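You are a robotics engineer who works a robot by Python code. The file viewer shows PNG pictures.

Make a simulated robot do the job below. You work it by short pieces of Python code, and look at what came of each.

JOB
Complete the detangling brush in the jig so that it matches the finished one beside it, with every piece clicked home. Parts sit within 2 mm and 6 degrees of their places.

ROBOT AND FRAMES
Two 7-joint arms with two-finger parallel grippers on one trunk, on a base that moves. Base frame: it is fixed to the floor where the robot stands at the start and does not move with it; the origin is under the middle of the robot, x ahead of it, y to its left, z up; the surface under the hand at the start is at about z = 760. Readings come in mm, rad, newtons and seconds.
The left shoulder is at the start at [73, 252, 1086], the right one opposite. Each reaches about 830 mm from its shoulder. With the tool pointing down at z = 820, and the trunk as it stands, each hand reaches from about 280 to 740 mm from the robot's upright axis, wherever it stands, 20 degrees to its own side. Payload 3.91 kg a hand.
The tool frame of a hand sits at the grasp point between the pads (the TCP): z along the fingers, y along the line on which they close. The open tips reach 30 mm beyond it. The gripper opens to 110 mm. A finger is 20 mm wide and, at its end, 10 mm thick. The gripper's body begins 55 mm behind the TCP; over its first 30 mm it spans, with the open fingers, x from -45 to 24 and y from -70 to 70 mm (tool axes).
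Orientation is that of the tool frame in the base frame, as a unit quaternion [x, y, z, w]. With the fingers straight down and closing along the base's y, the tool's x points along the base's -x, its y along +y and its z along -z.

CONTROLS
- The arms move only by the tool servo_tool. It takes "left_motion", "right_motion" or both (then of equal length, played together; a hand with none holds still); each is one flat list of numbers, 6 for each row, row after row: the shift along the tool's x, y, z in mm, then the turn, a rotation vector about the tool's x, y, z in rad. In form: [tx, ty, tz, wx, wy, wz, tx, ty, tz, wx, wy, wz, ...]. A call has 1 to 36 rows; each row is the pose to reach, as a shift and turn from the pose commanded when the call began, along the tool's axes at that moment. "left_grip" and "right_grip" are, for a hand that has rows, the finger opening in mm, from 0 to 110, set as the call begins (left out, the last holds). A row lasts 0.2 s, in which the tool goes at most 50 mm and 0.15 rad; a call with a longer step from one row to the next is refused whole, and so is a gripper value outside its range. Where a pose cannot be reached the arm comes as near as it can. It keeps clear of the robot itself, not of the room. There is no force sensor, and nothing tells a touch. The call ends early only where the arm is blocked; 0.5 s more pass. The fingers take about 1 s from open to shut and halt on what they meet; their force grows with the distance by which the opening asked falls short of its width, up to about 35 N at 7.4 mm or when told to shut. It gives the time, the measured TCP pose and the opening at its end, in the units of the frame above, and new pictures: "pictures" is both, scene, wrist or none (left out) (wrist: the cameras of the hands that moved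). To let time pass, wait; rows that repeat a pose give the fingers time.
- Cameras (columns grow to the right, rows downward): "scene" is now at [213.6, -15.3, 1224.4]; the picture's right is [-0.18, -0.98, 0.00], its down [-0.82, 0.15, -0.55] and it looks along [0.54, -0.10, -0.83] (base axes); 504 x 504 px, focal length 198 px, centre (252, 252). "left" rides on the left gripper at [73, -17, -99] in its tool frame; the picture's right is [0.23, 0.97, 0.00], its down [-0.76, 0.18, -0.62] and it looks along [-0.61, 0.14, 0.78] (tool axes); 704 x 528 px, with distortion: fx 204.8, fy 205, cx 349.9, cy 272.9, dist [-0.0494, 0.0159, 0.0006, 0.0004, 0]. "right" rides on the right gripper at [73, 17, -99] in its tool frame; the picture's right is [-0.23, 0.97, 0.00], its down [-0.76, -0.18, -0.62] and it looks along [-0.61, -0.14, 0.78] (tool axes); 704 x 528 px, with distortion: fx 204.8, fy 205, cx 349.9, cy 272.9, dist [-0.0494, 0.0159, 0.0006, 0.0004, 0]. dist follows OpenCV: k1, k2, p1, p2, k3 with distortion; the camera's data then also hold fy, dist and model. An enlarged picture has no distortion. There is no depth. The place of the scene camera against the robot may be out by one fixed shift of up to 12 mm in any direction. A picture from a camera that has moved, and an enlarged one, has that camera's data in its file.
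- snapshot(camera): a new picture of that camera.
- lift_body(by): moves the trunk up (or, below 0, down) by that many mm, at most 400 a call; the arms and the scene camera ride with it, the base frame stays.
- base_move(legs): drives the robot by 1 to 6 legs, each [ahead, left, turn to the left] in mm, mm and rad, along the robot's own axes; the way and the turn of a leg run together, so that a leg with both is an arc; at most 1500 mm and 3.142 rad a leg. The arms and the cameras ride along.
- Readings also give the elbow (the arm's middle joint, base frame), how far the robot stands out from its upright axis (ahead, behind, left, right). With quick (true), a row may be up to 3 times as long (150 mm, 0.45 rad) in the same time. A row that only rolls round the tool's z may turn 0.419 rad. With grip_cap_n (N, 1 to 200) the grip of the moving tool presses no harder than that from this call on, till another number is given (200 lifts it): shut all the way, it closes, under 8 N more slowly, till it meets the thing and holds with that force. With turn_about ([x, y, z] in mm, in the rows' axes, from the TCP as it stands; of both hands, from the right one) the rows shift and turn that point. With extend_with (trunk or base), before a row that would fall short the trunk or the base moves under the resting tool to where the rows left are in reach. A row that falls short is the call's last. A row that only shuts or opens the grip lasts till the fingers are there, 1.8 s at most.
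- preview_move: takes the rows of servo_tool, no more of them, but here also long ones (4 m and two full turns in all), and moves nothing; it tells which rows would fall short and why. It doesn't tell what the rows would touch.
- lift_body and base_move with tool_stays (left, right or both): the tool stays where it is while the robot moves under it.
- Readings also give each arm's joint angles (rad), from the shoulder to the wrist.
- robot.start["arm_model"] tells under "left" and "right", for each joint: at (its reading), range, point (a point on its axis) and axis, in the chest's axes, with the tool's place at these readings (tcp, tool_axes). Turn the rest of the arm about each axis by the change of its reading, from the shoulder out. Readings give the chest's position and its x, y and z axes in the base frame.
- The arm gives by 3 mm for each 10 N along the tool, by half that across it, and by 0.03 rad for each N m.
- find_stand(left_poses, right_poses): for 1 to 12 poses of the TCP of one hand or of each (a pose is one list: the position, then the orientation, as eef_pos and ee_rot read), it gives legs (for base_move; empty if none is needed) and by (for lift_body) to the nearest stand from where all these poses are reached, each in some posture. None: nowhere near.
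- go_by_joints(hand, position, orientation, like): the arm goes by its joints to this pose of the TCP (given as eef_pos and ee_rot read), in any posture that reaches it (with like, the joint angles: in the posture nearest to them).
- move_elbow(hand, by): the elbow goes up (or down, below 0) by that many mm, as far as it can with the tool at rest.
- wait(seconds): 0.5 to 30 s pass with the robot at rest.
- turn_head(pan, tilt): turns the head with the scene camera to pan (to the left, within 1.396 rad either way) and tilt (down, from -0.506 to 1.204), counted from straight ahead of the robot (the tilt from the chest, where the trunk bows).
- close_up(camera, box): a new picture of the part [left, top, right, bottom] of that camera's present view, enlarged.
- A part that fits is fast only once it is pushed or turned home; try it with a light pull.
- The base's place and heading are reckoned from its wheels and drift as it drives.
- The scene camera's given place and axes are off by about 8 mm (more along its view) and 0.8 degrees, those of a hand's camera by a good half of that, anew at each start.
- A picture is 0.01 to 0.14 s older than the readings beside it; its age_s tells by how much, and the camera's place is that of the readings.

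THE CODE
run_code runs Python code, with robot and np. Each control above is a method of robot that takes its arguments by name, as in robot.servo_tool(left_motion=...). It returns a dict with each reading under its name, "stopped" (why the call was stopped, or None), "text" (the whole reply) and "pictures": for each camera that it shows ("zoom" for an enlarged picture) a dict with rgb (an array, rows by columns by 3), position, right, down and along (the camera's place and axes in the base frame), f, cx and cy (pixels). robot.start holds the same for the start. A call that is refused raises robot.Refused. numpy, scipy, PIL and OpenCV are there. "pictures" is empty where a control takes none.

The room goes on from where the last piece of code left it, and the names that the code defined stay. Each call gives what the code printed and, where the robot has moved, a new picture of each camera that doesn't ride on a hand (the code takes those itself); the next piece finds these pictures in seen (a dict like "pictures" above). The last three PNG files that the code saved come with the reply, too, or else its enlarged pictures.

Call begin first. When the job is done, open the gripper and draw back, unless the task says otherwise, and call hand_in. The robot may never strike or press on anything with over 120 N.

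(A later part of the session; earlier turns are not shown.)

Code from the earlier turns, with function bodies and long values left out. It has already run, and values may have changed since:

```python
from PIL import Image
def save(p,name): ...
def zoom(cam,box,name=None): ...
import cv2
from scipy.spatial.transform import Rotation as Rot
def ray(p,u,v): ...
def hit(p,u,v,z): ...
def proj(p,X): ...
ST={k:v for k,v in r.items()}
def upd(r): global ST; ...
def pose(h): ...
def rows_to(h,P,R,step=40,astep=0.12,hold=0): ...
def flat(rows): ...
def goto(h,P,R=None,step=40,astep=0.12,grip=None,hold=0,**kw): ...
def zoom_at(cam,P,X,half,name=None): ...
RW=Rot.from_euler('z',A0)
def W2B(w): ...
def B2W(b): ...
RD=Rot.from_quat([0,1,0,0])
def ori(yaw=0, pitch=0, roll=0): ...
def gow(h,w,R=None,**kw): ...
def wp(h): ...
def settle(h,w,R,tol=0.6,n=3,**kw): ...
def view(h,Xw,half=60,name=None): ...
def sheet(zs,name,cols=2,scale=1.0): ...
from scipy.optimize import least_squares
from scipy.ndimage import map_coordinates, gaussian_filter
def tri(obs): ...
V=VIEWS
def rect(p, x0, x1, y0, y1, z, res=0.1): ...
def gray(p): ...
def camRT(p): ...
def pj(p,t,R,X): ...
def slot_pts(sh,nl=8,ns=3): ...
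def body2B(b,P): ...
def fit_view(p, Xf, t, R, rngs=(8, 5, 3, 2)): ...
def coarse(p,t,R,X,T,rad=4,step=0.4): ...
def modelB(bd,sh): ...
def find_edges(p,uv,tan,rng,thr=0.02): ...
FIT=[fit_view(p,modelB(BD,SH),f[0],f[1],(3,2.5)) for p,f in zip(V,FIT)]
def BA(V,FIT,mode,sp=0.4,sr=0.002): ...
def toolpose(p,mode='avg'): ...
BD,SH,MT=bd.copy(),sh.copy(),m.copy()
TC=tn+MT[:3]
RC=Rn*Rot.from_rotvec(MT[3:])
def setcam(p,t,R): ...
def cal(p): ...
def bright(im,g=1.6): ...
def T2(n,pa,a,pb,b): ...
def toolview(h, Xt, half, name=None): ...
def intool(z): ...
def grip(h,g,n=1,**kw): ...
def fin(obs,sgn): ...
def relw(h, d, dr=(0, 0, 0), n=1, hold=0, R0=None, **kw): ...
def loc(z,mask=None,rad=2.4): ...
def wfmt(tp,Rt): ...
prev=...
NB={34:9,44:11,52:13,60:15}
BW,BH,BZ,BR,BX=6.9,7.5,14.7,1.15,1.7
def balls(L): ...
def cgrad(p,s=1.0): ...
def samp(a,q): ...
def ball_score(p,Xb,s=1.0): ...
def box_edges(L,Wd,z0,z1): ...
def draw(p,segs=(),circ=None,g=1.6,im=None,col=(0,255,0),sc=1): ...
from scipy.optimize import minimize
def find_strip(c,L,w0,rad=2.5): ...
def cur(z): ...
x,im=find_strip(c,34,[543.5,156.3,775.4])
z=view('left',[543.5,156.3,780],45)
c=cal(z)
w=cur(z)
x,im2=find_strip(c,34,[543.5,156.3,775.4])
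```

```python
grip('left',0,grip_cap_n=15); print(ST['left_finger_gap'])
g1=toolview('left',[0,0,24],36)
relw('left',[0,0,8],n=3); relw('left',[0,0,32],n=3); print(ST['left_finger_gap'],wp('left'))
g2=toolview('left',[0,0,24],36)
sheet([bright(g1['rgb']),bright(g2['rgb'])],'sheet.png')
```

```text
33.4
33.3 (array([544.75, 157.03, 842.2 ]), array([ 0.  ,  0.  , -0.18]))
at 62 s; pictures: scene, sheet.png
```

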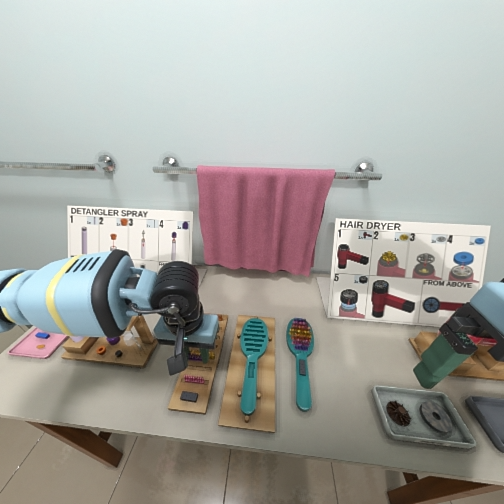

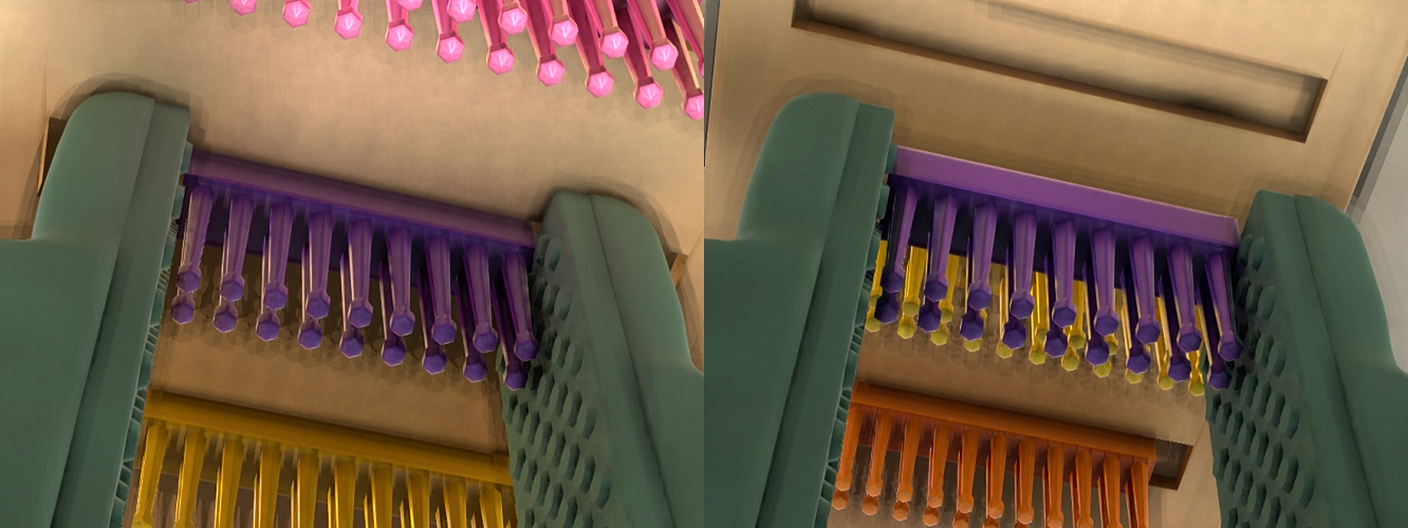

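```python
relw('left',[0,0,5]); gow('left',[593.4,31.3,835],ori())
def S2T(x,P):
    # strip frame (z up, origin bar top) -> tool frame ; x=[tx,ty,tz,rx,ry,rz(deg)]
    return (Rot.from_rotvec(np.radians(x[3:6]))*RD).apply(P)+x[:3]
def line_score(p,a,b,n=30,s=1.0):
    gx,gy=cgrad(p,s);q=proj(p,np.linspace(a,b,n));t=q[-1]-q[0];t/=np.linalg.norm(t)
    return np.sqrt(np.linalg.norm(samp(gx,q)*-t[1]+samp(gy,q)*t[0],axis=1)).mean()
def nm(f,x0,st,**kw):
    x0=np.array(x0,float)
    return minimize(f,x0,method='Nelder-Mead',options=dict(initial_simplex=x0+np.vstack([np.zeros(len(x0)),np.diag(st)]),xatol=.003,fatol=1e-6,maxiter=3000))
def fit_held(z,L,x0=(0.5,0,26.6,0,0,0),rad=2.5):
    c=intool(z);B=balls(L);x0=np.array(x0,float)
    best=max(((ball_score(c,S2T(x0+[dx,dy,0,0,0,0],B),1.5),dx,dy) for dx in np.arange(-rad,rad+.01,.2) for dy in np.arange(-1,1.01,.2)))
    x0=x0+[best[1],best[2],0,0,0,0]
    def f(v,s): 
        x=np.r_[v[:3],v[3],0,v[4]]; return -ball_score(c,S2T(x,B),s)+2e-4*v[3]**2
    s=nm(lambda v:f(v,1.5),np.r_[x0[:3],0,0],[.2,.2,.5,.5,.5])
    s=nm(lambda v:f(v,1.0),s.x,[.1,.1,.3,.3,.3])
    return np.r_[s.x[:4],0,s.x[4]],-s.fun
g3=toolview('left',[0,0,24],34)
for g in (g1,g2,g3): print(fit_held(g,34))
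xh,_=fit_held(g3,34);c=intool(g3)
for name,zz in (('top',0),):
    ws=np.arange(5.5,8.5,0.05);sc=[line_score(c,*S2T(xh,np.array([[-w_/2,-15,0],[-w_/2,15,0]]))) for w_ in ws];print('near top',ws[np.argmax(sc)])
    sc=[line_score(c,*S2T(xh,np.array([[w_/2,-15,0],[w_/2,15,0]]))) for w_ in ws];print('far top',ws[np.argmax(sc)])
hs=np.arange(4,10,0.05);sc=[line_score(c,*S2T(xh,np.array([[-3.4,-15,-h],[-3.4,15,-h]]))) for h in hs];print('H',hs[np.argmax(sc)])
Image.fromarray(bright(cv2.resize(g3['rgb'],None,fx=2,fy=2,interpolation=cv2.INTER_CUBIC),2)).save('z1.png')
im=draw(c,[(S2T(xh,a),S2T(xh,b)) for a,b in box_edges(34,6.8,-hs[np.argmax(sc)],0)],S2T(xh,balls(34)),g=2,sc=2)
Image.fromarray(im).save('z2.png')
```

```text
(array([ 0.88,  0.15, 26.37, -0.24,  0.  ,  0.06]), np.float64(0.4483554406492314))
(array([ 0.88, -0.  , 26.36,  0.32,  0.  ,  0.05]), np.float64(0.48764214017311985))
(array([ 0.84,  0.15, 26.44, -0.25,  0.  , -0.31]), np.float64(0.48229583679021876))
near top 7.399999999999993
far top 6.599999999999996
H 6.599999999999991
at 64 s; pictures: scene, z1.png, z2.png
```

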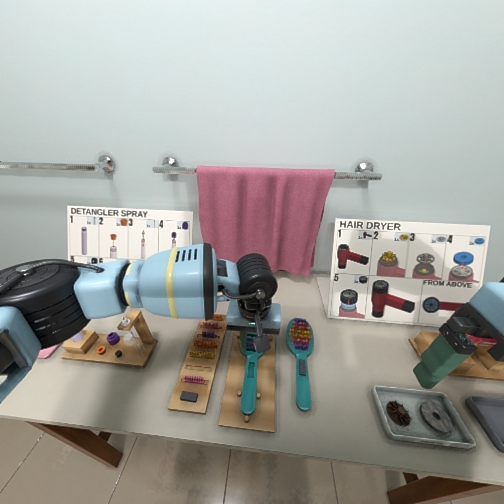

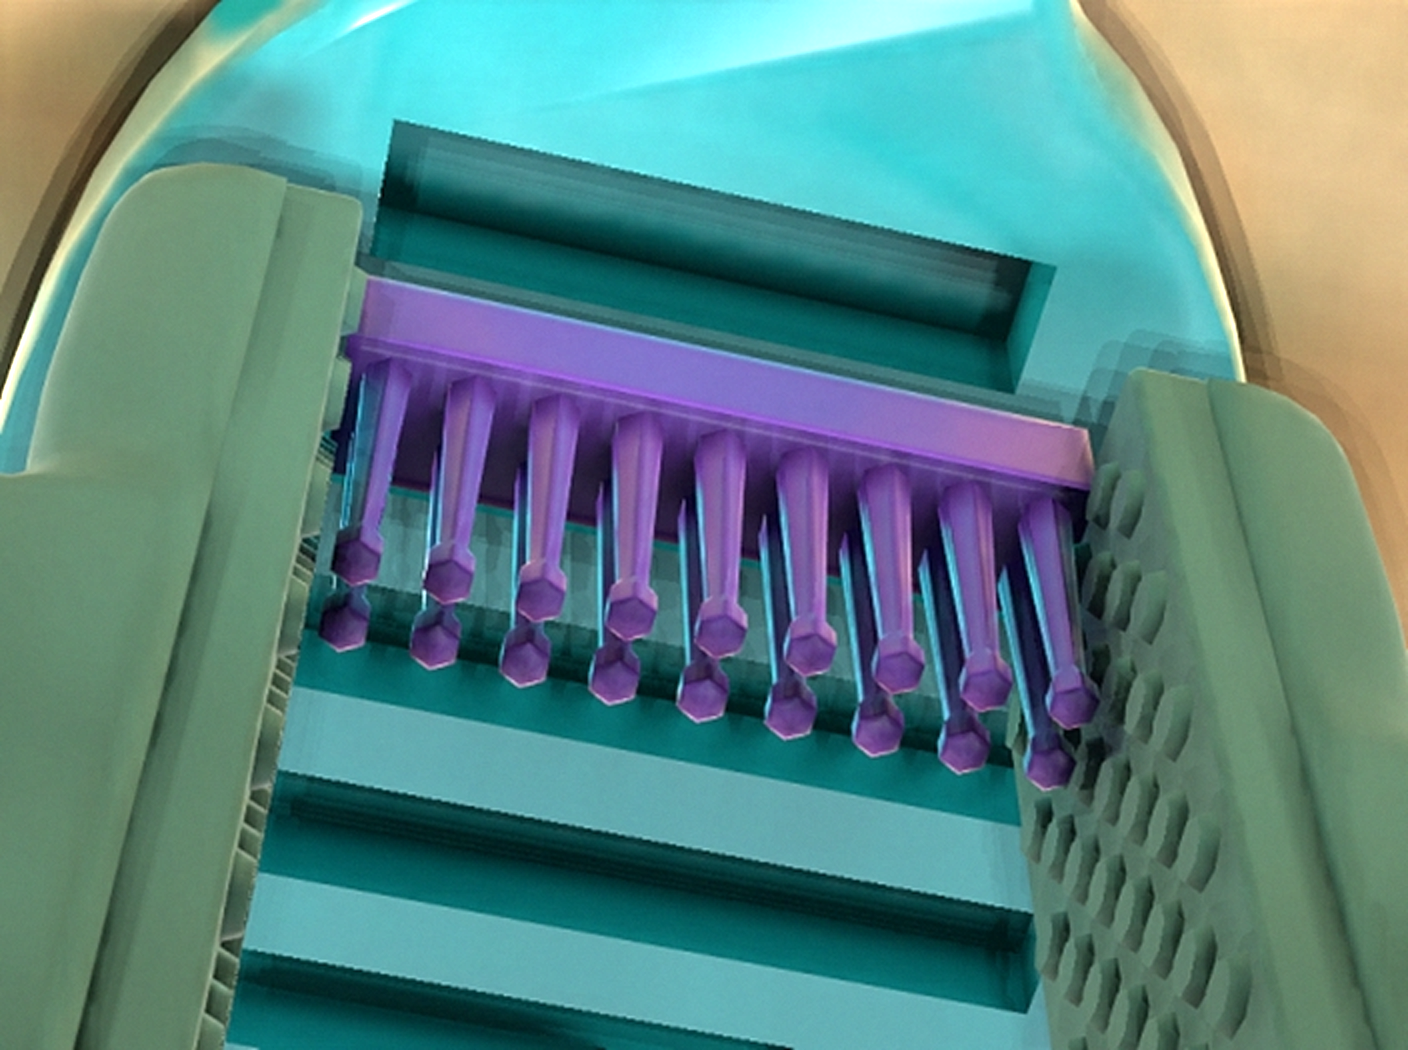

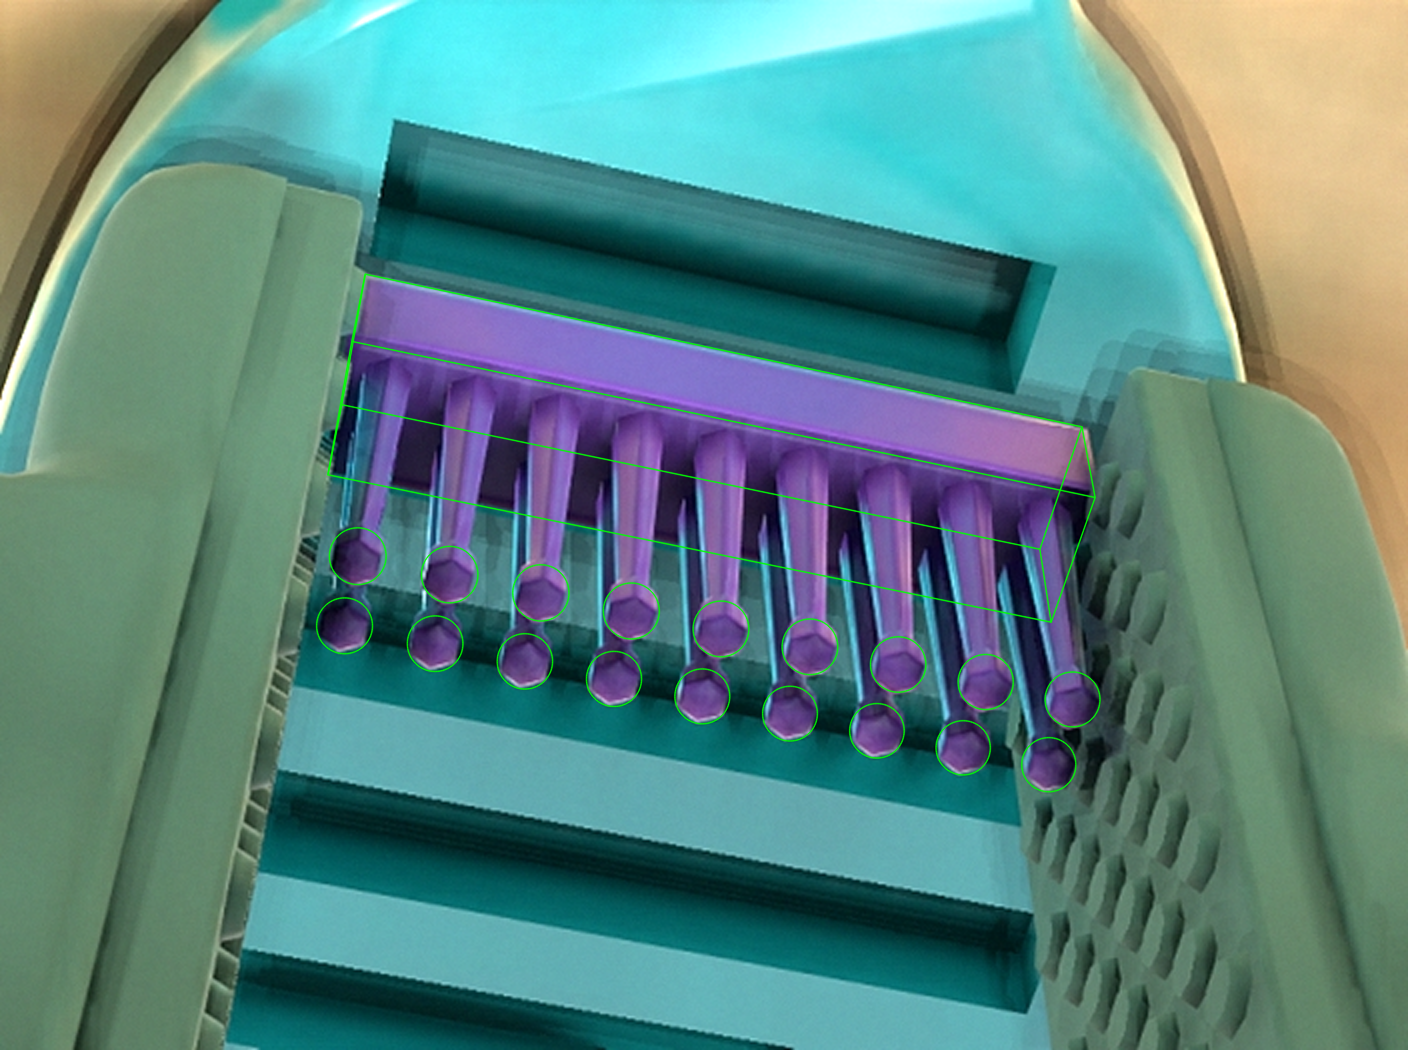

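```python
BZ=15.05;BW=7.0;BH=6.0
LS=[34,44,52,60,52,44,34]
def slotc(k): return np.array([(3-k)*SH[0],0,0.])   # k=0 far ... 6 near, body frame
def B2body(X,bd=None):
    bd=BD if bd is None else bd
    return Rot.from_rotvec(bd[3:]).inv().apply(B2W(X)-bd[:3])
INST={}   # k -> (dx,dy,ztop)
def hullmask(c,Xs,shape,m,grow=5):
    q=proj(c,Xs);h=cv2.convexHull(q.astype(np.float32)).astype(np.int32)
    cv2.fillConvexPoly(m,h,1);cv2.polylines(m,[h],True,1,grow*2)
def strip_hull(L):
    return np.array([[sx*3.5,sy*L/2,z] for sx in(-1,1) for sy in(-1,1) for z in(-BH,0)]+[[sx*3,sy*(L/2-.6),BZ+1.2] for sx in(-1,1) for sy in(-1,1)])
def handmask(z,held=None):
    ct=intool(z);m=np.zeros(z['rgb'].shape[:2],np.uint8);g=z['gap']/2
    for s in(-1,1):
        hullmask(ct,np.array([[x,s*(g+y),zz] for x in(-10,11) for y,zz in((-.3,30),(11,30),(-.3,16),(12,16))]),None,m)
        hullmask(ct,np.array([[x,s*(g+y),zz] for x in(-12,13) for y,zz in((-.3,18),(16,18),(-.3,-45),(26,-45))]),None,m)
    if held is not None: hullmask(ct,held,None,m)
    return m
def inmask(m,uv):
    u=np.round(uv).astype(int);H,Wd=m.shape
    out=(u[:,0]<8)|(u[:,0]>Wd-9)|(u[:,1]<8)|(u[:,1]>H-9)
    return out|(m[np.clip(u[:,1],0,H-1),np.clip(u[:,0],0,Wd-1)]>0)
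def rim_pts(k,nl=16,ns=4):
    w=SH[1];L=[SH[2],SH[3],SH[4],SH[5],SH[4],SH[3],SH[2]][k];xc=slotc(k)[0];P=[];T=[]
    for s in(-1,1):
        for t in np.linspace(-.45,.45,nl):P.append([xc+s*w/2,t*L,0]);T.append([0,1,0])
        for t in np.linspace(-.3,.3,ns):P.append([xc+t*w,s*L/2,0]);T.append([1,0,0])
    return np.array(P,float),np.array(T,float)
EXTRA=[]
def loc2(z,held=None,rad=2.1,show=False):
    c=cal(z);t0,R0=camRT(c)
    m=handmask(z,held)
    for k,(dx,dy,zt) in INST.items():
        h=strip_hull(LS[k]);h[:,2]=np.maximum(h[:,2]+zt,0);hullmask(c,body2B(BD,h+slotc(k)+[dx,dy,0]),None,m,grow=8)
    PT=[rim_pts(k) for k in range(7) if k not in INST]+EXTRA
    P=np.vstack([a for a,b in PT]);T=np.vstack([b for a,b in PT])
    X=body2B(BD,P);T=body2B(BD,P+T)-X
    keep=~inmask(m,proj(c,X))
    t=coarse(z,t0,R0,X[keep],T[keep],rad=rad,step=0.3);R=R0
    for rng in(4,3,2.5):
        uv=pj(z,t,R,X);keep=~inmask(m,uv);Xk,Tk=X[keep],T[keep];uv=uv[keep]
        tan=pj(z,t,R,Xk+.1*Tk)-uv;tan/=np.linalg.norm(tan,axis=1)[:,None]
        e,n,ok,st=find_edges(z,uv,tan,rng)
        def res(x):
            tt=t+x[:3];RR=R*Rot.from_rotvec(x[3:])
            return np.r_[((pj(z,tt,RR,Xk)-e)*n).sum(1)[ok]/0.3,(tt-t0)/1.5,(R0.inv()*RR).as_rotvec()/0.003]
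        s=least_squares(res,np.zeros(6),loss='soft_l1',x_scale=[1,1,1,.005,.005,.005]);t=t+s.x[:3];R=R*Rot.from_rotvec(s.x[3:])
    Rt=R*RC.inv();tp=t-Rt.apply(TC)
    return dict(tp=tp,Rt=Rt,cam=setcam(z,t,R),n=int(ok.sum()),med=float(np.median(np.abs(res(s.x)))*0.3),e=e[ok],dread=B2W(t-t0))
def rel_strip(l,xh,k):
    Pb=B2body(l['tp']+l['Rt'].apply(S2T(xh,np.array([[0,0,-BH]]))[0]))-slotc(k)
    Rs=(RW*Rot.from_rotvec(BD[3:])).inv()*l['Rt']*Rot.from_rotvec(np.radians(xh[3:]))*RD
    return np.r_[Pb,np.degrees(Rs.as_rotvec())]
def meas(k,xh,half=62):
    z=toolview('left',[0,0,30],half);l=loc2(z,S2T(xh,strip_hull(LS[k])));e=rel_strip(l,xh,k)
    print('err',e,'n',l['n'],'med %.2f'%l['med'],'dread',l['dread']);l['z']=z;return e,l
def showloc(l,name,xh=None,L=None,sc=1.5):
    im=draw(l['cam'],[],g=1.8,sc=sc)
    for q in l['e']: cv2.circle(im,tuple(int(x) for x in q*sc),2,(255,0,0),-1)
    if xh is not None: im=draw(intool(l['z']),[(S2T(xh,a),S2T(xh,b)) for a,b in box_edges(L,BW,-BH,0)[:4]],im=im,sc=sc)
    Image.fromarray(im).save(name)
xh,_=fit_held(g3,34,x0=(0.8,0,26.7,0,0,0));xh[3]=0;xh[5]=0;print(xh)
hs=np.arange(4,10,0.05);sc=[line_score(c,*S2T(xh,np.array([[-3.5,-15,-h],[-3.5,15,-h]]))) for h in hs];print('H',hs[np.argmax(sc)])
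e,l=meas(6,xh)
relw('left',-e[:3]+[0,0,8],-e[3:],n=2)
e,l=meas(6,xh)
showloc(l,'z1.png',xh,34)
```

```text
[ 0.87  0.05 26.74  0.    0.    0.  ]
H 5.999999999999993
err [-0.97 -0.41 18.58  0.02 -0.2  -0.09] n 141 med 0.04 dread [ 0.63 -0.54 -0.04]
err [-0.57  0.12  9.1   0.16 -0.28  0.69] n 114 med 0.03 dread [-0.37 -1.06 -0.4 ]
at 65 s; pictures: scene, z1.png
```

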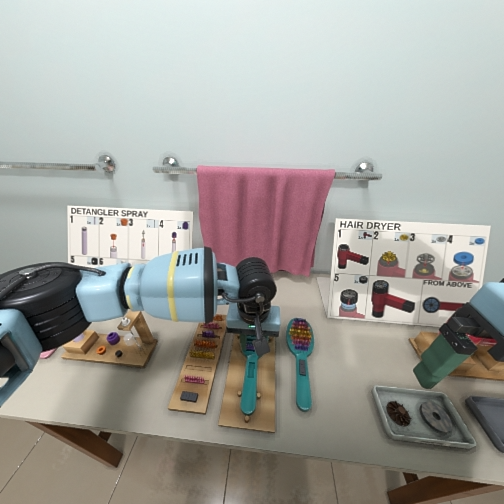

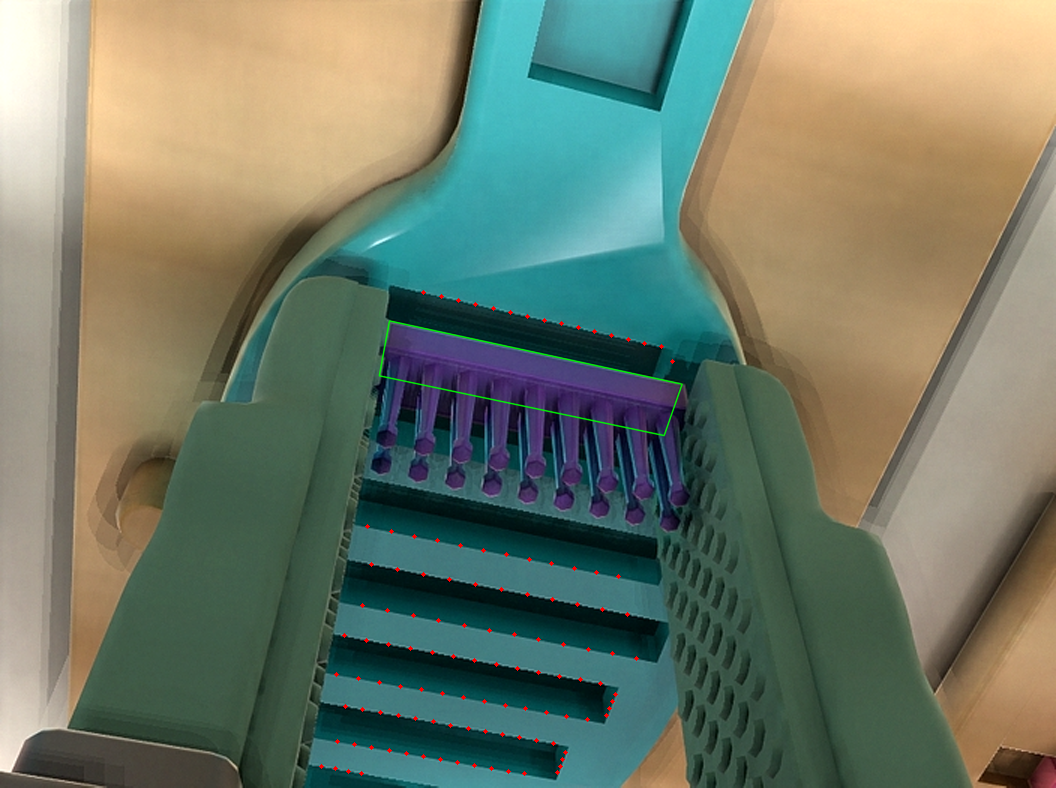

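```python
VC=[]
for p,f in zip(V,FIT):
    f2=fit_view(p,modelB(BD,SH),f[0],f[1],(3,2.5));VC.append(setcam(p,f2[0],f2[1]))
def teal(c,P):
    im=c['rgb'].astype(np.float32);q=proj(c,body2B(BD,P));v=samp(im,q);return (v[:,1]+v[:,2]-2*v[:,0])/(v.sum(1)+20)
def outline(c,xs,zz):
    out=[]
    for x in xs:
        row=[]
        for s in(-1,1):
            ys=np.arange(8,48,0.05);P=np.c_[np.full(len(ys),x),s*ys,np.full(len(ys),zz)]
            t=gaussian_filter(teal(c,P),2);i=np.where(t>0.12)[0]
            j=np.argmax((t<0.12)&(ys>(24 if x>-40 else 8)))
            row.append(ys[j])
        out.append(row)
    return np.array(out)
xs=np.array([40,30,20,12,-12,-20,-30,-39])
for zz in(0,-1.5,-3):
    print(zz)
    for i in (0,1,2,8,12): print(i,outline(VC[i],xs,zz).T.ravel())
# recess corners
def rb(c,u,v,zz=0):
    X=hit(c,u,v,BD[2]+zz);return B2body(X)
Image.fromarray(np.hstack([bright(rect(VC[i],520,600,10,52,BD[2],0.1)) for i in (0,10,11)])).save('rect.png')
```

```text
0
0 [29.5  33.85 36.3  37.4  38.15 37.55 35.75 33.05 28.25 32.25 34.2  35.   34.65 33.6  31.35 28.05]
1 [24. 24. 24. 24. 24. 24. 24. 24.  8.  8.  8.  8.  8.  8.  8.  8.]
2 [29.3  33.45 35.75 36.65 36.7  35.85 33.75 30.6  28.5  32.9  35.1  36.05 36.2  35.35 33.2  29.75]
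8 [29.4  33.55 35.85 36.75 36.8  35.9  33.8  30.55 28.15 32.65 35.05 36.1  36.4  35.55 33.4  29.95]
12 [29.55 34.1  36.75 37.95 38.75 38.1  36.4  33.7  28.8  33.1  35.35 36.15 36.15 35.2  33.1  29.9 ]
-1.5
0 [30.15 34.2  36.6  37.65 38.2  37.55 35.75 32.95 29.2  32.95 34.8  35.5  34.95 33.85 31.55 28.15]
1 [24. 24. 24. 24. 24. 24. 24. 24.  8.  8.  8.  8.  8.  8.  8.  8.]
2 [29.7  33.75 35.95 36.8  36.8  35.9  33.75 30.6  29.3  33.5  35.65 36.6  36.65 35.75 33.55 30.1 ]
8 [29.75 33.8  36.05 36.95 36.95 36.05 33.9  30.65 28.85 33.2  35.5  36.5  36.75 35.9  33.75 30.3 ]
12 [30.25 34.5  36.95 38.15 38.75 38.1  36.3  33.55 29.95 33.95 36.05 36.8  36.65 35.7  33.45 30.2 ]
-3
0 [30.85 34.6  36.85 37.85 38.25 37.55 35.7  32.8  30.15 33.5  35.35 35.95 35.25 34.1  31.7  28.25]
1 [24. 24. 24. 24. 24. 24. 24. 24.  8.  8.  8.  8.  8.  8.  8.  8.]
2 [30.1  34.   36.1  36.9  36.85 35.9  33.8  30.55 30.15 34.15 36.3  37.1  37.1  36.15 33.95 30.45]
8 [30.05 34.1  36.25 37.1  37.05 36.15 34.   30.75 29.5  33.7  35.95 36.9  37.1  36.25 34.1  30.6 ]
12 [30.9  34.85 37.25 38.35 38.8  38.1  36.2  33.4  31.05 34.8  36.75 37.5  37.15 36.1  33.8  30.5 ]
at 65 s; pictures: rect.png
```

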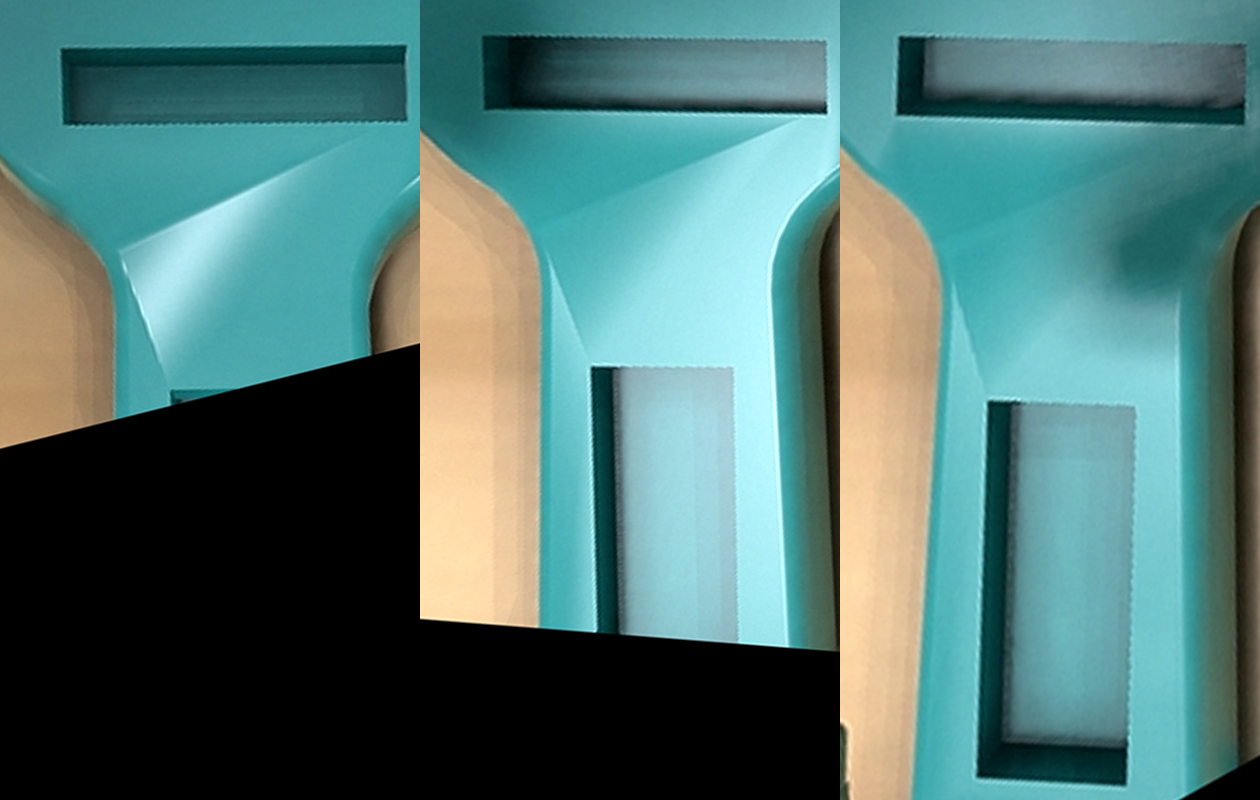

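```python
VC=[]
for p in V:
    tp,Rt,ff=loc(p);VC.append(setcam(p,ff[0],ff[1]))
for zz in(0,-1.5,-3):
    print(zz)
    for i in (0,1,2,8,12): print(i,outline(VC[i],xs,zz).T.ravel())
Image.fromarray(np.hstack([bright(rect(VC[i],520,600,10,52,BD[2],0.1)) for i in (0,10,11)])).save('rect.png')
```

```text
0
0 [28.7  33.   35.35 36.3  36.35 35.5  33.45 30.2  28.2  32.65 35.   36.05 36.15 35.25 33.15 29.7 ]
1 [28.65 32.9  35.2  36.15 36.3  35.45 33.3  30.05 28.2  32.6  34.95 35.9  36.1  35.15 32.95 29.45]
2 [28.8  33.   35.35 36.25 36.3  35.4  33.25 29.9  28.3  32.75 34.95 35.85 36.05 35.15 32.9  29.3 ]
8 [28.9  33.   35.35 36.25 36.3  35.35 33.25 29.8  28.3  32.7  35.   36.   36.15 35.25 33.   29.4 ]
12 [28.6  32.9  35.25 36.3  36.4  35.5  33.4  30.2  28.15 32.55 34.95 35.85 36.1  35.15 32.9  29.45]
-1.5
0 [29.35 33.4  35.65 36.55 36.5  35.6  33.5  30.1  29.   33.25 35.45 36.4  36.4  35.45 33.3  29.7 ]
1 [29.35 33.3  35.55 36.4  36.4  35.5  33.4  30.   29.1  33.3  35.5  36.45 36.55 35.5  33.3  29.6 ]
2 [29.2  33.25 35.5  36.35 36.35 35.4  33.3  29.85 29.05 33.35 35.55 36.5  36.5  35.55 33.3  29.65]
8 [29.25 33.3  35.55 36.4  36.4  35.5  33.35 29.9  28.95 33.25 35.5  36.45 36.5  35.6  33.35 29.7 ]
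12 [29.3  33.3  35.55 36.5  36.45 35.5  33.4  30.   29.25 33.35 35.6  36.45 36.5  35.5  33.2  29.6 ]
-3
0 [30.1  33.85 35.95 36.8  36.6  35.65 33.55 30.   29.9  33.75 35.95 36.8  36.7  35.65 33.45 29.7 ]
1 [29.95 33.65 35.85 36.65 36.55 35.6  33.45 29.9  30.1  34.   36.1  36.9  36.85 35.85 33.55 29.8 ]
2 [29.55 33.5  35.65 36.45 36.4  35.45 33.3  29.8  29.9  33.95 36.15 37.   36.95 36.   33.7  30.  ]
8 [29.55 33.55 35.75 36.6  36.5  35.6  33.4  30.   29.65 33.8  35.95 36.85 36.85 35.95 33.7  30.05]
12 [30.   33.7  35.85 36.7  36.5  35.55 33.4  29.8  30.2  34.1  36.2  37.05 36.9  35.9  33.55 29.75]
at 65 s; pictures: rect.png
```

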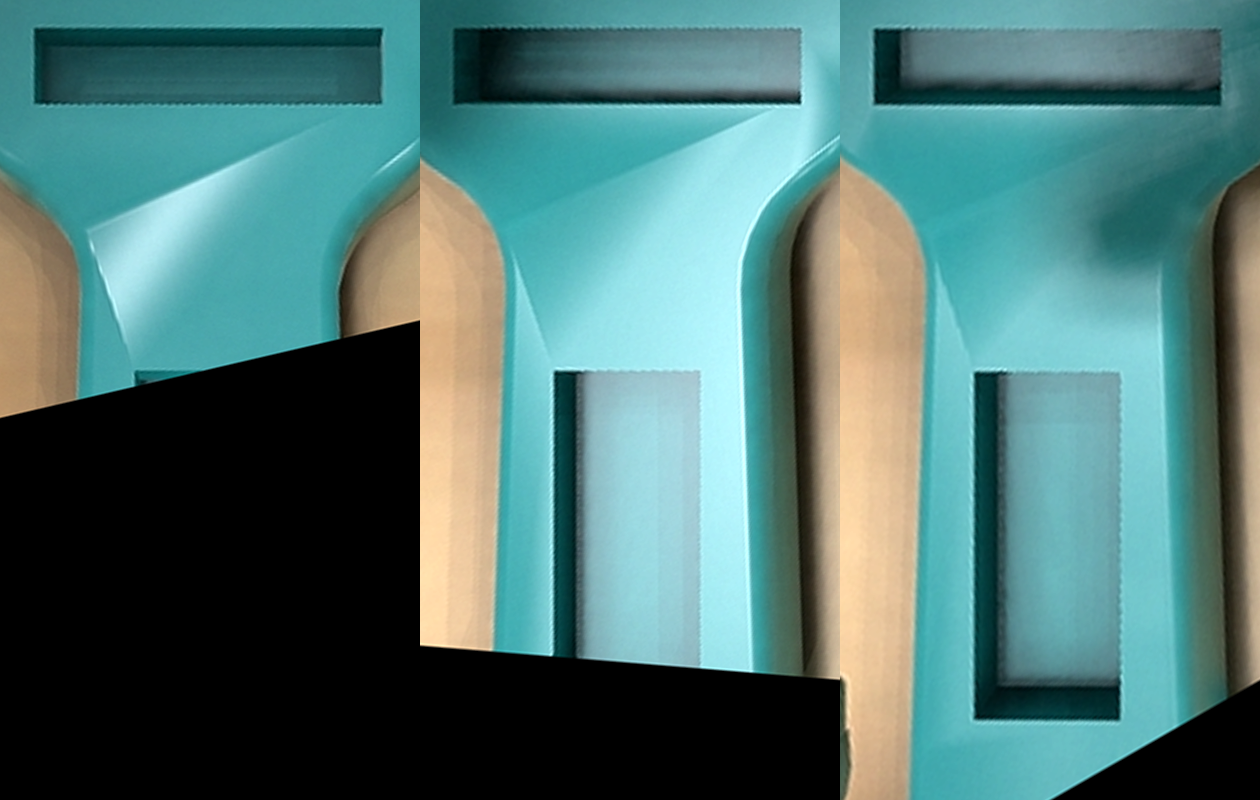

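```python
RECX,RECL,RECW=-88.64,34.75,14.6
def rec_pts():
    P=[];T=[]
    for s in(-1,1):
        for t in np.linspace(-.46,.46,14):P.append([RECX+t*RECL,s*RECW/2,0]);T.append([1,0,0])
        for t in np.linspace(-.38,.38,6):P.append([RECX+s*RECL/2,t*RECW,0]);T.append([0,1,0])
    return np.array(P,float),np.array(T,float)
EXTRA=[rec_pts()]
xo=np.r_[np.arange(44,8,-2.),np.arange(-10,-42,-2.)]
def outline2(c,xs,zz=-1.5):
    out=[]
    for x in xs:
        row=[]
        for s in(-1,1):
            ys=np.arange(20,48,0.05);P=np.c_[np.full(len(ys),x),s*ys,np.full(len(ys),zz)]
            t=gaussian_filter(teal(c,P),2);row.append(ys[np.argmax(t<0.12)])
        out.append(row)
    return np.array(out)
ow=np.median([outline2(VC[i],xo) for i in(1,2,8,12)],0).mean(1)
pf=np.polyfit(xo,ow,6);print(np.abs(np.polyval(pf,xo)-ow).max())
OP=np.array([[x,s*w_,-1.5] for s in(-1,1) for x,w_ in zip(xo,ow)]);OT=np.array([[1,s*np.polyval(np.polyder(pf),x),0] for s in(-1,1) for x in xo]);OT/=np.linalg.norm(OT,axis=1)[:,None]
def teal_edges(z,uv,tan,out,rng):
    if '_t' not in z:
        v=gaussian_filter(z['rgb'].astype(float),(.7,.7,0));z['_t']=(v[...,1]+v[...,2]-2*v[...,0])/(v.sum(2)+20)
    n=np.stack([-tan[:,1],tan[:,0]],1);n*=np.sign((n*out).sum(1))[:,None];s=np.arange(-rng,rng+.01,.1)
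    q=uv[:,None]+s[None,:,None]*n[:,None];pr=map_coordinates(z['_t'],[q[...,1],q[...,0]],order=1,mode='nearest')
    j=np.argmax(pr<0.12,1);ok=(pr[:,0]>0.2)&(pr[:,-1]<0.05)
    return uv+s[j][:,None]*n,n,ok
def loc2(z,held=None,rad=2.1,inst=None,extra=None):
    inst=INST if inst is None else inst
    c=cal(z);t0,R0=camRT(c)
    m=handmask(z,held)
    for k,(dx,dy,zt) in inst.items():
        h=strip_hull(LS[k]);h[:,2]=np.maximum(h[:,2]+zt,0);hullmask(c,body2B(BD,h+slotc(k)+[dx,dy,0]),None,m,grow=8)
    PT=[rim_pts(k) for k in range(7) if k not in inst]+(EXTRA if extra is None else extra)
    P=np.vstack([a for a,b in PT]+[np.zeros((0,3))]);T=np.vstack([b for a,b in PT]+[np.zeros((0,3))])
    X=body2B(BD,P);T=body2B(BD,P+T)-X
    XO=body2B(BD,OP);TO=body2B(BD,OP+OT)-XO;NO=body2B(BD,OP*[1,1.01,1])-XO
    keep=~inmask(m,proj(c,X))
    t=coarse(z,t0,R0,X[keep],T[keep],rad=rad,step=0.3) if keep.sum()>12 else t0;R=R0
    for rng in(5,4,3,2.5):
        uv=pj(z,t,R,X);keep=~inmask(m,uv);Xk,Tk=X[keep],T[keep];uv=uv[keep]
        tan=pj(z,t,R,Xk+.1*Tk)-uv;tan/=np.linalg.norm(tan,axis=1)[:,None]
        e,n,ok,st=find_edges(z,uv,tan,rng)
        uo=pj(z,t,R,XO);ko=~inmask(m,uo);uo=uo[ko];to=pj(z,t,R,XO[ko]+.1*TO[ko])-uo;to/=np.linalg.norm(to,axis=1)[:,None]
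        eo,no,oko=teal_edges(z,uo,to,pj(z,t,R,XO[ko]+NO[ko])-uo,rng*3)
        Xa=np.vstack([Xk[ok],XO[ko][oko]]);ea=np.vstack([e[ok],eo[oko]]);na=np.vstack([n[ok],no[oko]]);sg=np.r_[np.full(ok.sum(),.3),np.full(oko.sum(),.6)]
        def res(x):
            tt=t+x[:3];RR=R*Rot.from_rotvec(x[3:])
            return np.r_[((pj(z,tt,RR,Xa)-ea)*na).sum(1)/sg,(tt-t0)/1.0,(R0.inv()*RR).as_rotvec()/0.002]
        s=least_squares(res,np.zeros(6),loss='soft_l1',x_scale=[1,1,1,.005,.005,.005]);t=t+s.x[:3];R=R*Rot.from_rotvec(s.x[3:])
    Rt=R*RC.inv();tp=t-Rt.apply(TC)
    return dict(tp=tp,Rt=Rt,cam=setcam(z,t,R),n=(int(ok.sum()),int(oko.sum())),med=float(np.median(np.abs(res(np.zeros(6))))*0.3),e=ea,dread=B2W(t-t0))
e,l=meas(6,xh,70)
relw('left',-e[:3]+[0,0,1.5],-e[3:]*0.7,n=2)
e,l=meas(6,xh,70)
showloc(l,'z1.png',xh,34)
```

```text
0.07293210014474028
err [-0.81  0.41  9.57 -0.17 -0.15  0.43] n (156, 10) med 0.06 dread [-0.39  0.28  0.33]
err [ 0.12 -0.38  1.92 -0.2   0.38 -0.1 ] n (149, 5) med 0.06 dread [-2.15 -0.26  0.2 ]
at 66 s; pictures: scene, z1.png
```

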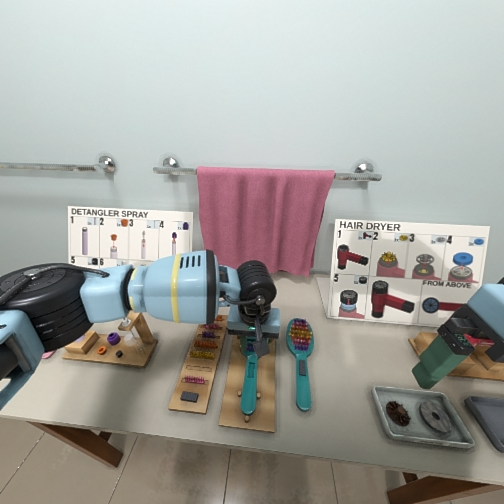

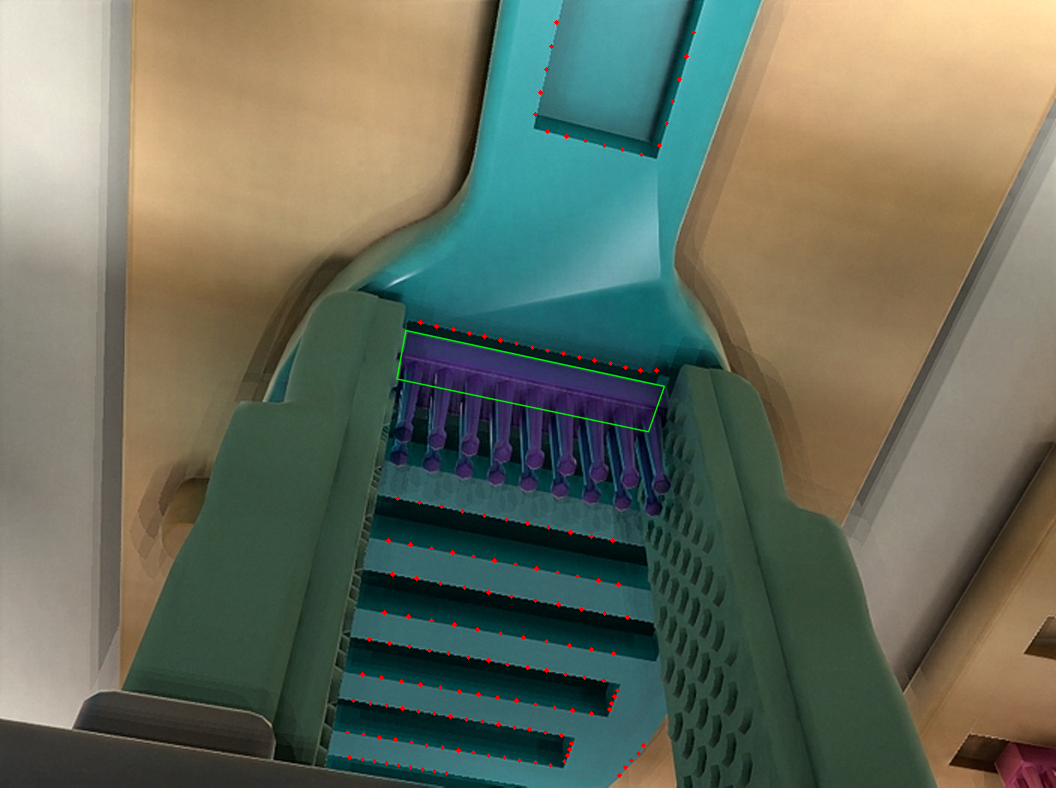

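```python
relw('left',[-0.1,0.4,-1.3],n=2)
e,l=meas(6,xh,70)
if abs(e[0])<0.35 and abs(e[1])<0.35:
    relw('left',[0,0,-e[2]-2.0],n=3)
    e,l=meas(6,xh,70)
g=toolview('left',[0,0,24],34);print(fit_held(g,34,x0=xh))
Image.fromarray(bright(g['rgb'],2)).save('z1.png')
```

```text
err [ 0.1   0.31  0.72 -0.2   0.39 -0.1 ] n (130, 4) med 0.06 dread [ 0.03 -0.11  0.37]
err [ 0.11 -0.31 -1.95 -0.22  0.38 -0.09] n (121, 2) med 0.06 dread [-0.55  0.25 -0.19]
(array([ 0.92,  0.08, 26.67, -0.08,  0.  , -0.19]), np.float64(0.4998851385013888))
at 67 s; pictures: scene, z1.png
```

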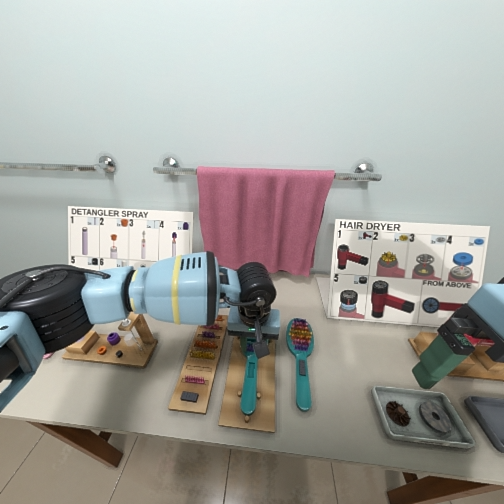

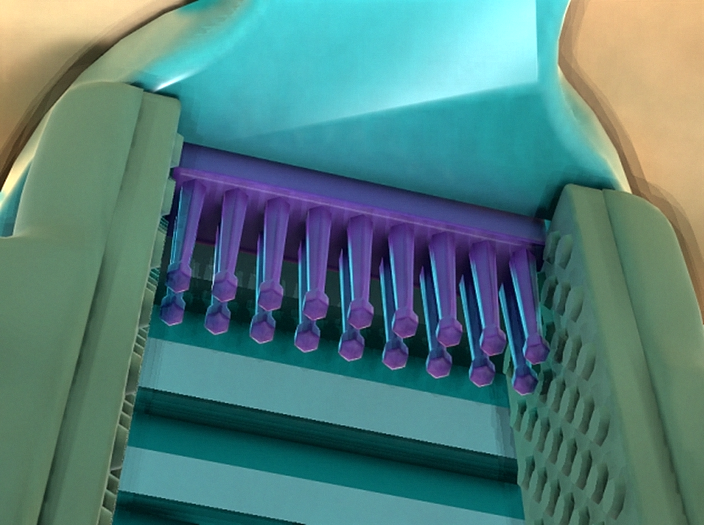

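```python
relw('left',[0,0.15,-0.8],n=2); e,l=meas(6,xh,70)
grip('left',44); relw('left',[0,0,24],n=3,grip=44); grip('left',90)
def fit_inst(c,k,z0=(0.5,4.0),rad=0.6):
    B=balls(LS[k])
    def X(x): return body2B(BD,Rot.from_rotvec(np.radians([x[3],0,x[4]])).apply(B)+slotc(k)+x[:3])
    best=max((ball_score(c,X(np.array([dx,dy,dz,0,0])),1.2),dx,dy,dz) for dx in(-.25,0,.25) for dy in(-.3,0,.3) for dz in np.arange(z0[0],z0[1],.2))
    s=nm(lambda x:-ball_score(c,X(x))+0.02*(max(abs(x[0])-.35,0)**2)+1e-4*x[4]**2,[best[1],best[2],best[3],0,0],[.1,.1,.2,.3,.3])
    return s.x,-s.fun,X(s.x)
INST[6]=(0,0,2.5)
z=view('left',[605,31,785],62);l=loc2(z);x,sc,Xb=fit_inst(l['cam'],6);print(x,sc,l['n'],l['med'])
Image.fromarray(draw(l['cam'],[],Xb,g=1.8,sc=1.5)).save('z1.png')
```

```text
err [ 0.09 -0.32 -2.21 -0.21  0.38 -0.1 ] n (120, 2) med 0.06 dread [-0.58  0.26 -0.46]
[0.22 0.3  0.48 0.15 0.08] 0.5349215130739575 (233, 66) 0.06222016362078474
at 70 s; pictures: scene, z1.png
```

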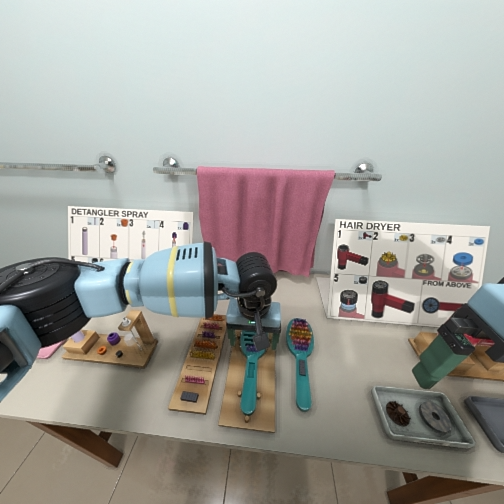

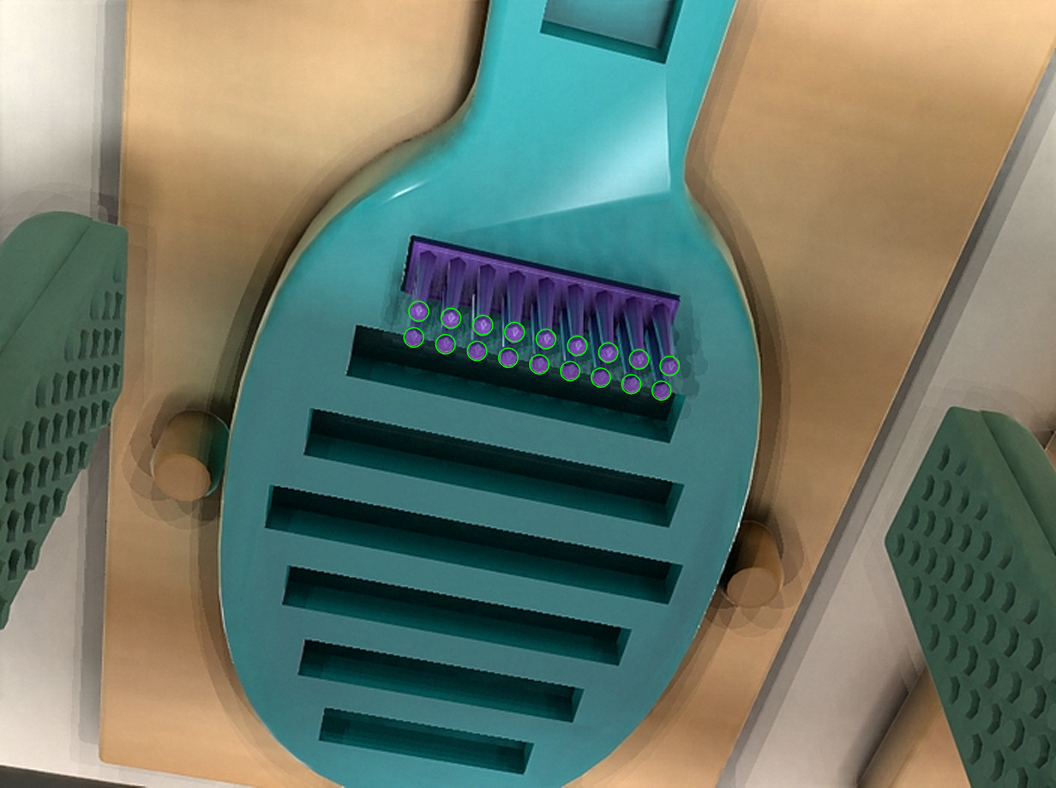

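```python
def multi_inst(cs,k,z0=(0,3.5)):
    B=balls(LS[k])
    def X(x): return body2B(BD,Rot.from_rotvec(np.radians([x[3],0,x[4]])).apply(B)+slotc(k)+x[:3])
    f=lambda x,s=1.0:sum(ball_score(c,X(x),s) for c in cs)/len(cs)
    best=max((f(np.array([dx,dy,dz,0,0]),1.2),dx,dy,dz) for dx in(-.3,0,.3) for dy in(-.3,0,.3) for dz in np.arange(z0[0],z0[1],.25))
    s=nm(lambda x:-f(x),[best[1],best[2],best[3],0,0],[.1,.1,.2,.3,.3]);return s.x,-s.fun
INST[6]=(0,0,1)
def twoviews(xc=620):
    out=[]
    for w,o in (([xc+45,45,845],(0,0,0)),([xc-25,45,850],(0,-22,0))):
        gow('left',w,ori(*o),grip=100);z=view('left',[xc,31,785],66);l=loc2(z);l['z']=z;out.append(l);print(l['n'],round(l['med'],2),l['dread'])
    return out
tv=twoviews(612);print(multi_inst([l['cam'] for l in tv],6))
zz=view('left',[593,31,785],30);Image.fromarray(bright(zz['rgb'],2)).save('z1.png')
```

```text
(186, 53) 0.1 [-1.53  0.03 -0.02]
(221, 68) 0.16 [-0.92 -1.02 -0.01]
(array([ 0.07,  0.3 ,  0.71, -0.  , -0.02]), np.float64(0.47297272893219333))
at 72 s; pictures: scene, z1.png
```

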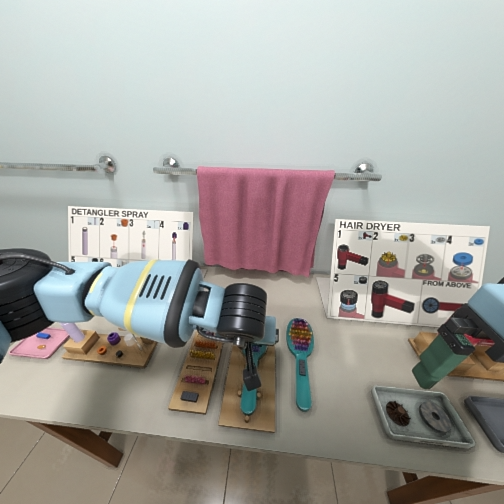

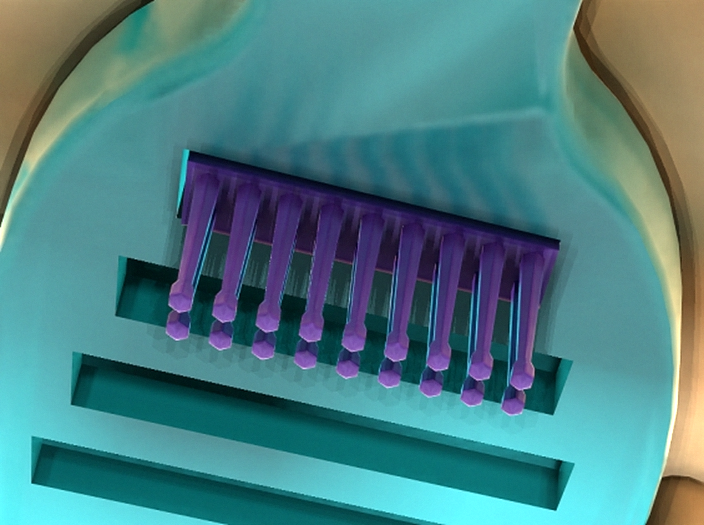

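```python
def hand_rel(k,half=70,extra=None,verbose=True):
    z=toolview('left',[0,0,30],half);l=loc2(z,extra=extra);l['z']=z
    tip=B2body(l['tp']+l['Rt'].apply([0.7,0,29.5]))-(slotc(k) if k is not None else [RECX,0,0])
    Rs=(RW*Rot.from_rotvec(BD[3:])).inv()*l['Rt']*RD
    e=np.r_[tip,np.degrees(Rs.as_rotvec())]
    if verbose: print('tip',e,l['n'],'med %.2f'%l['med'],'read z %.1f'%(wfmt(*toolpose(z))[2]-29.5-BD[2]))
    return e,l
gow('left',[593.4,31.3,850],ori(),grip=6)
gow('left',[593.4,31.3,838],ori())
e,l=hand_rel(6)
relw('left',-e[:3]+[0,0,19],-e[3:]*.7,n=2);e,l=hand_rel(6);cz=e[2]
ims=[]
for d in(2,2,2,2,1.5):
    relw('left',[0,0,-d],n=2,hold=1);cz-=d;print('cmd',round(cz,1));e,l=hand_rel(6);ims.append(bright(l['z']['rgb'],1.8))
relw('left',[0,0,20],n=3,grip=6)
sheet([ims[0],ims[-1]],'sheet.png')
tv=twoviews(612);print(multi_inst([l['cam'] for l in tv],6))
zz=view('left',[593,31,785],30);Image.fromarray(bright(zz['rgb'],2)).save('z1.png')
```

```text
tip [-2.44 -0.99 27.23 -0.09 -0.04  0.3 ] (241, 53) med 0.09 read z 27.3
tip [-0.13 -0.14 19.11 -0.12 -0.08 -0.1 ] (159, 10) med 0.07 read z 18.9
cmd 17.1
tip [ 0.2  -0.03 17.68 -0.13 -0.2  -0.12] (15, 16) med 0.13 read z 17.4
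cmd 15.1
tip [ 0.23 -0.05 17.67 -0.13 -0.22 -0.1 ] (15, 16) med 0.13 read z 17.3
cmd 13.1
tip [ 0.23 -0.06 17.62 -0.12 -0.28 -0.1 ] (15, 16) med 0.14 read z 17.4
cmd 11.1
tip [ 0.24 -0.09 17.53 -0.08 -0.35 -0.14] (15, 17) med 0.11 read z 17.2
cmd 9.6
tip [ 0.27 -0.1  17.44 -0.08 -0.35 -0.14] (15, 17) med 0.12 read z 17.2
(198, 57) 0.11 [-0.52 -0.19 -0.04]
(220, 68) 0.14 [-0.64  0.15  0.05]
(array([ 0.04,  0.02,  0.82, -0.08, -0.02]), np.float64(0.473255169702433))
at 83 s; pictures: scene, sheet.png, z1.png
```

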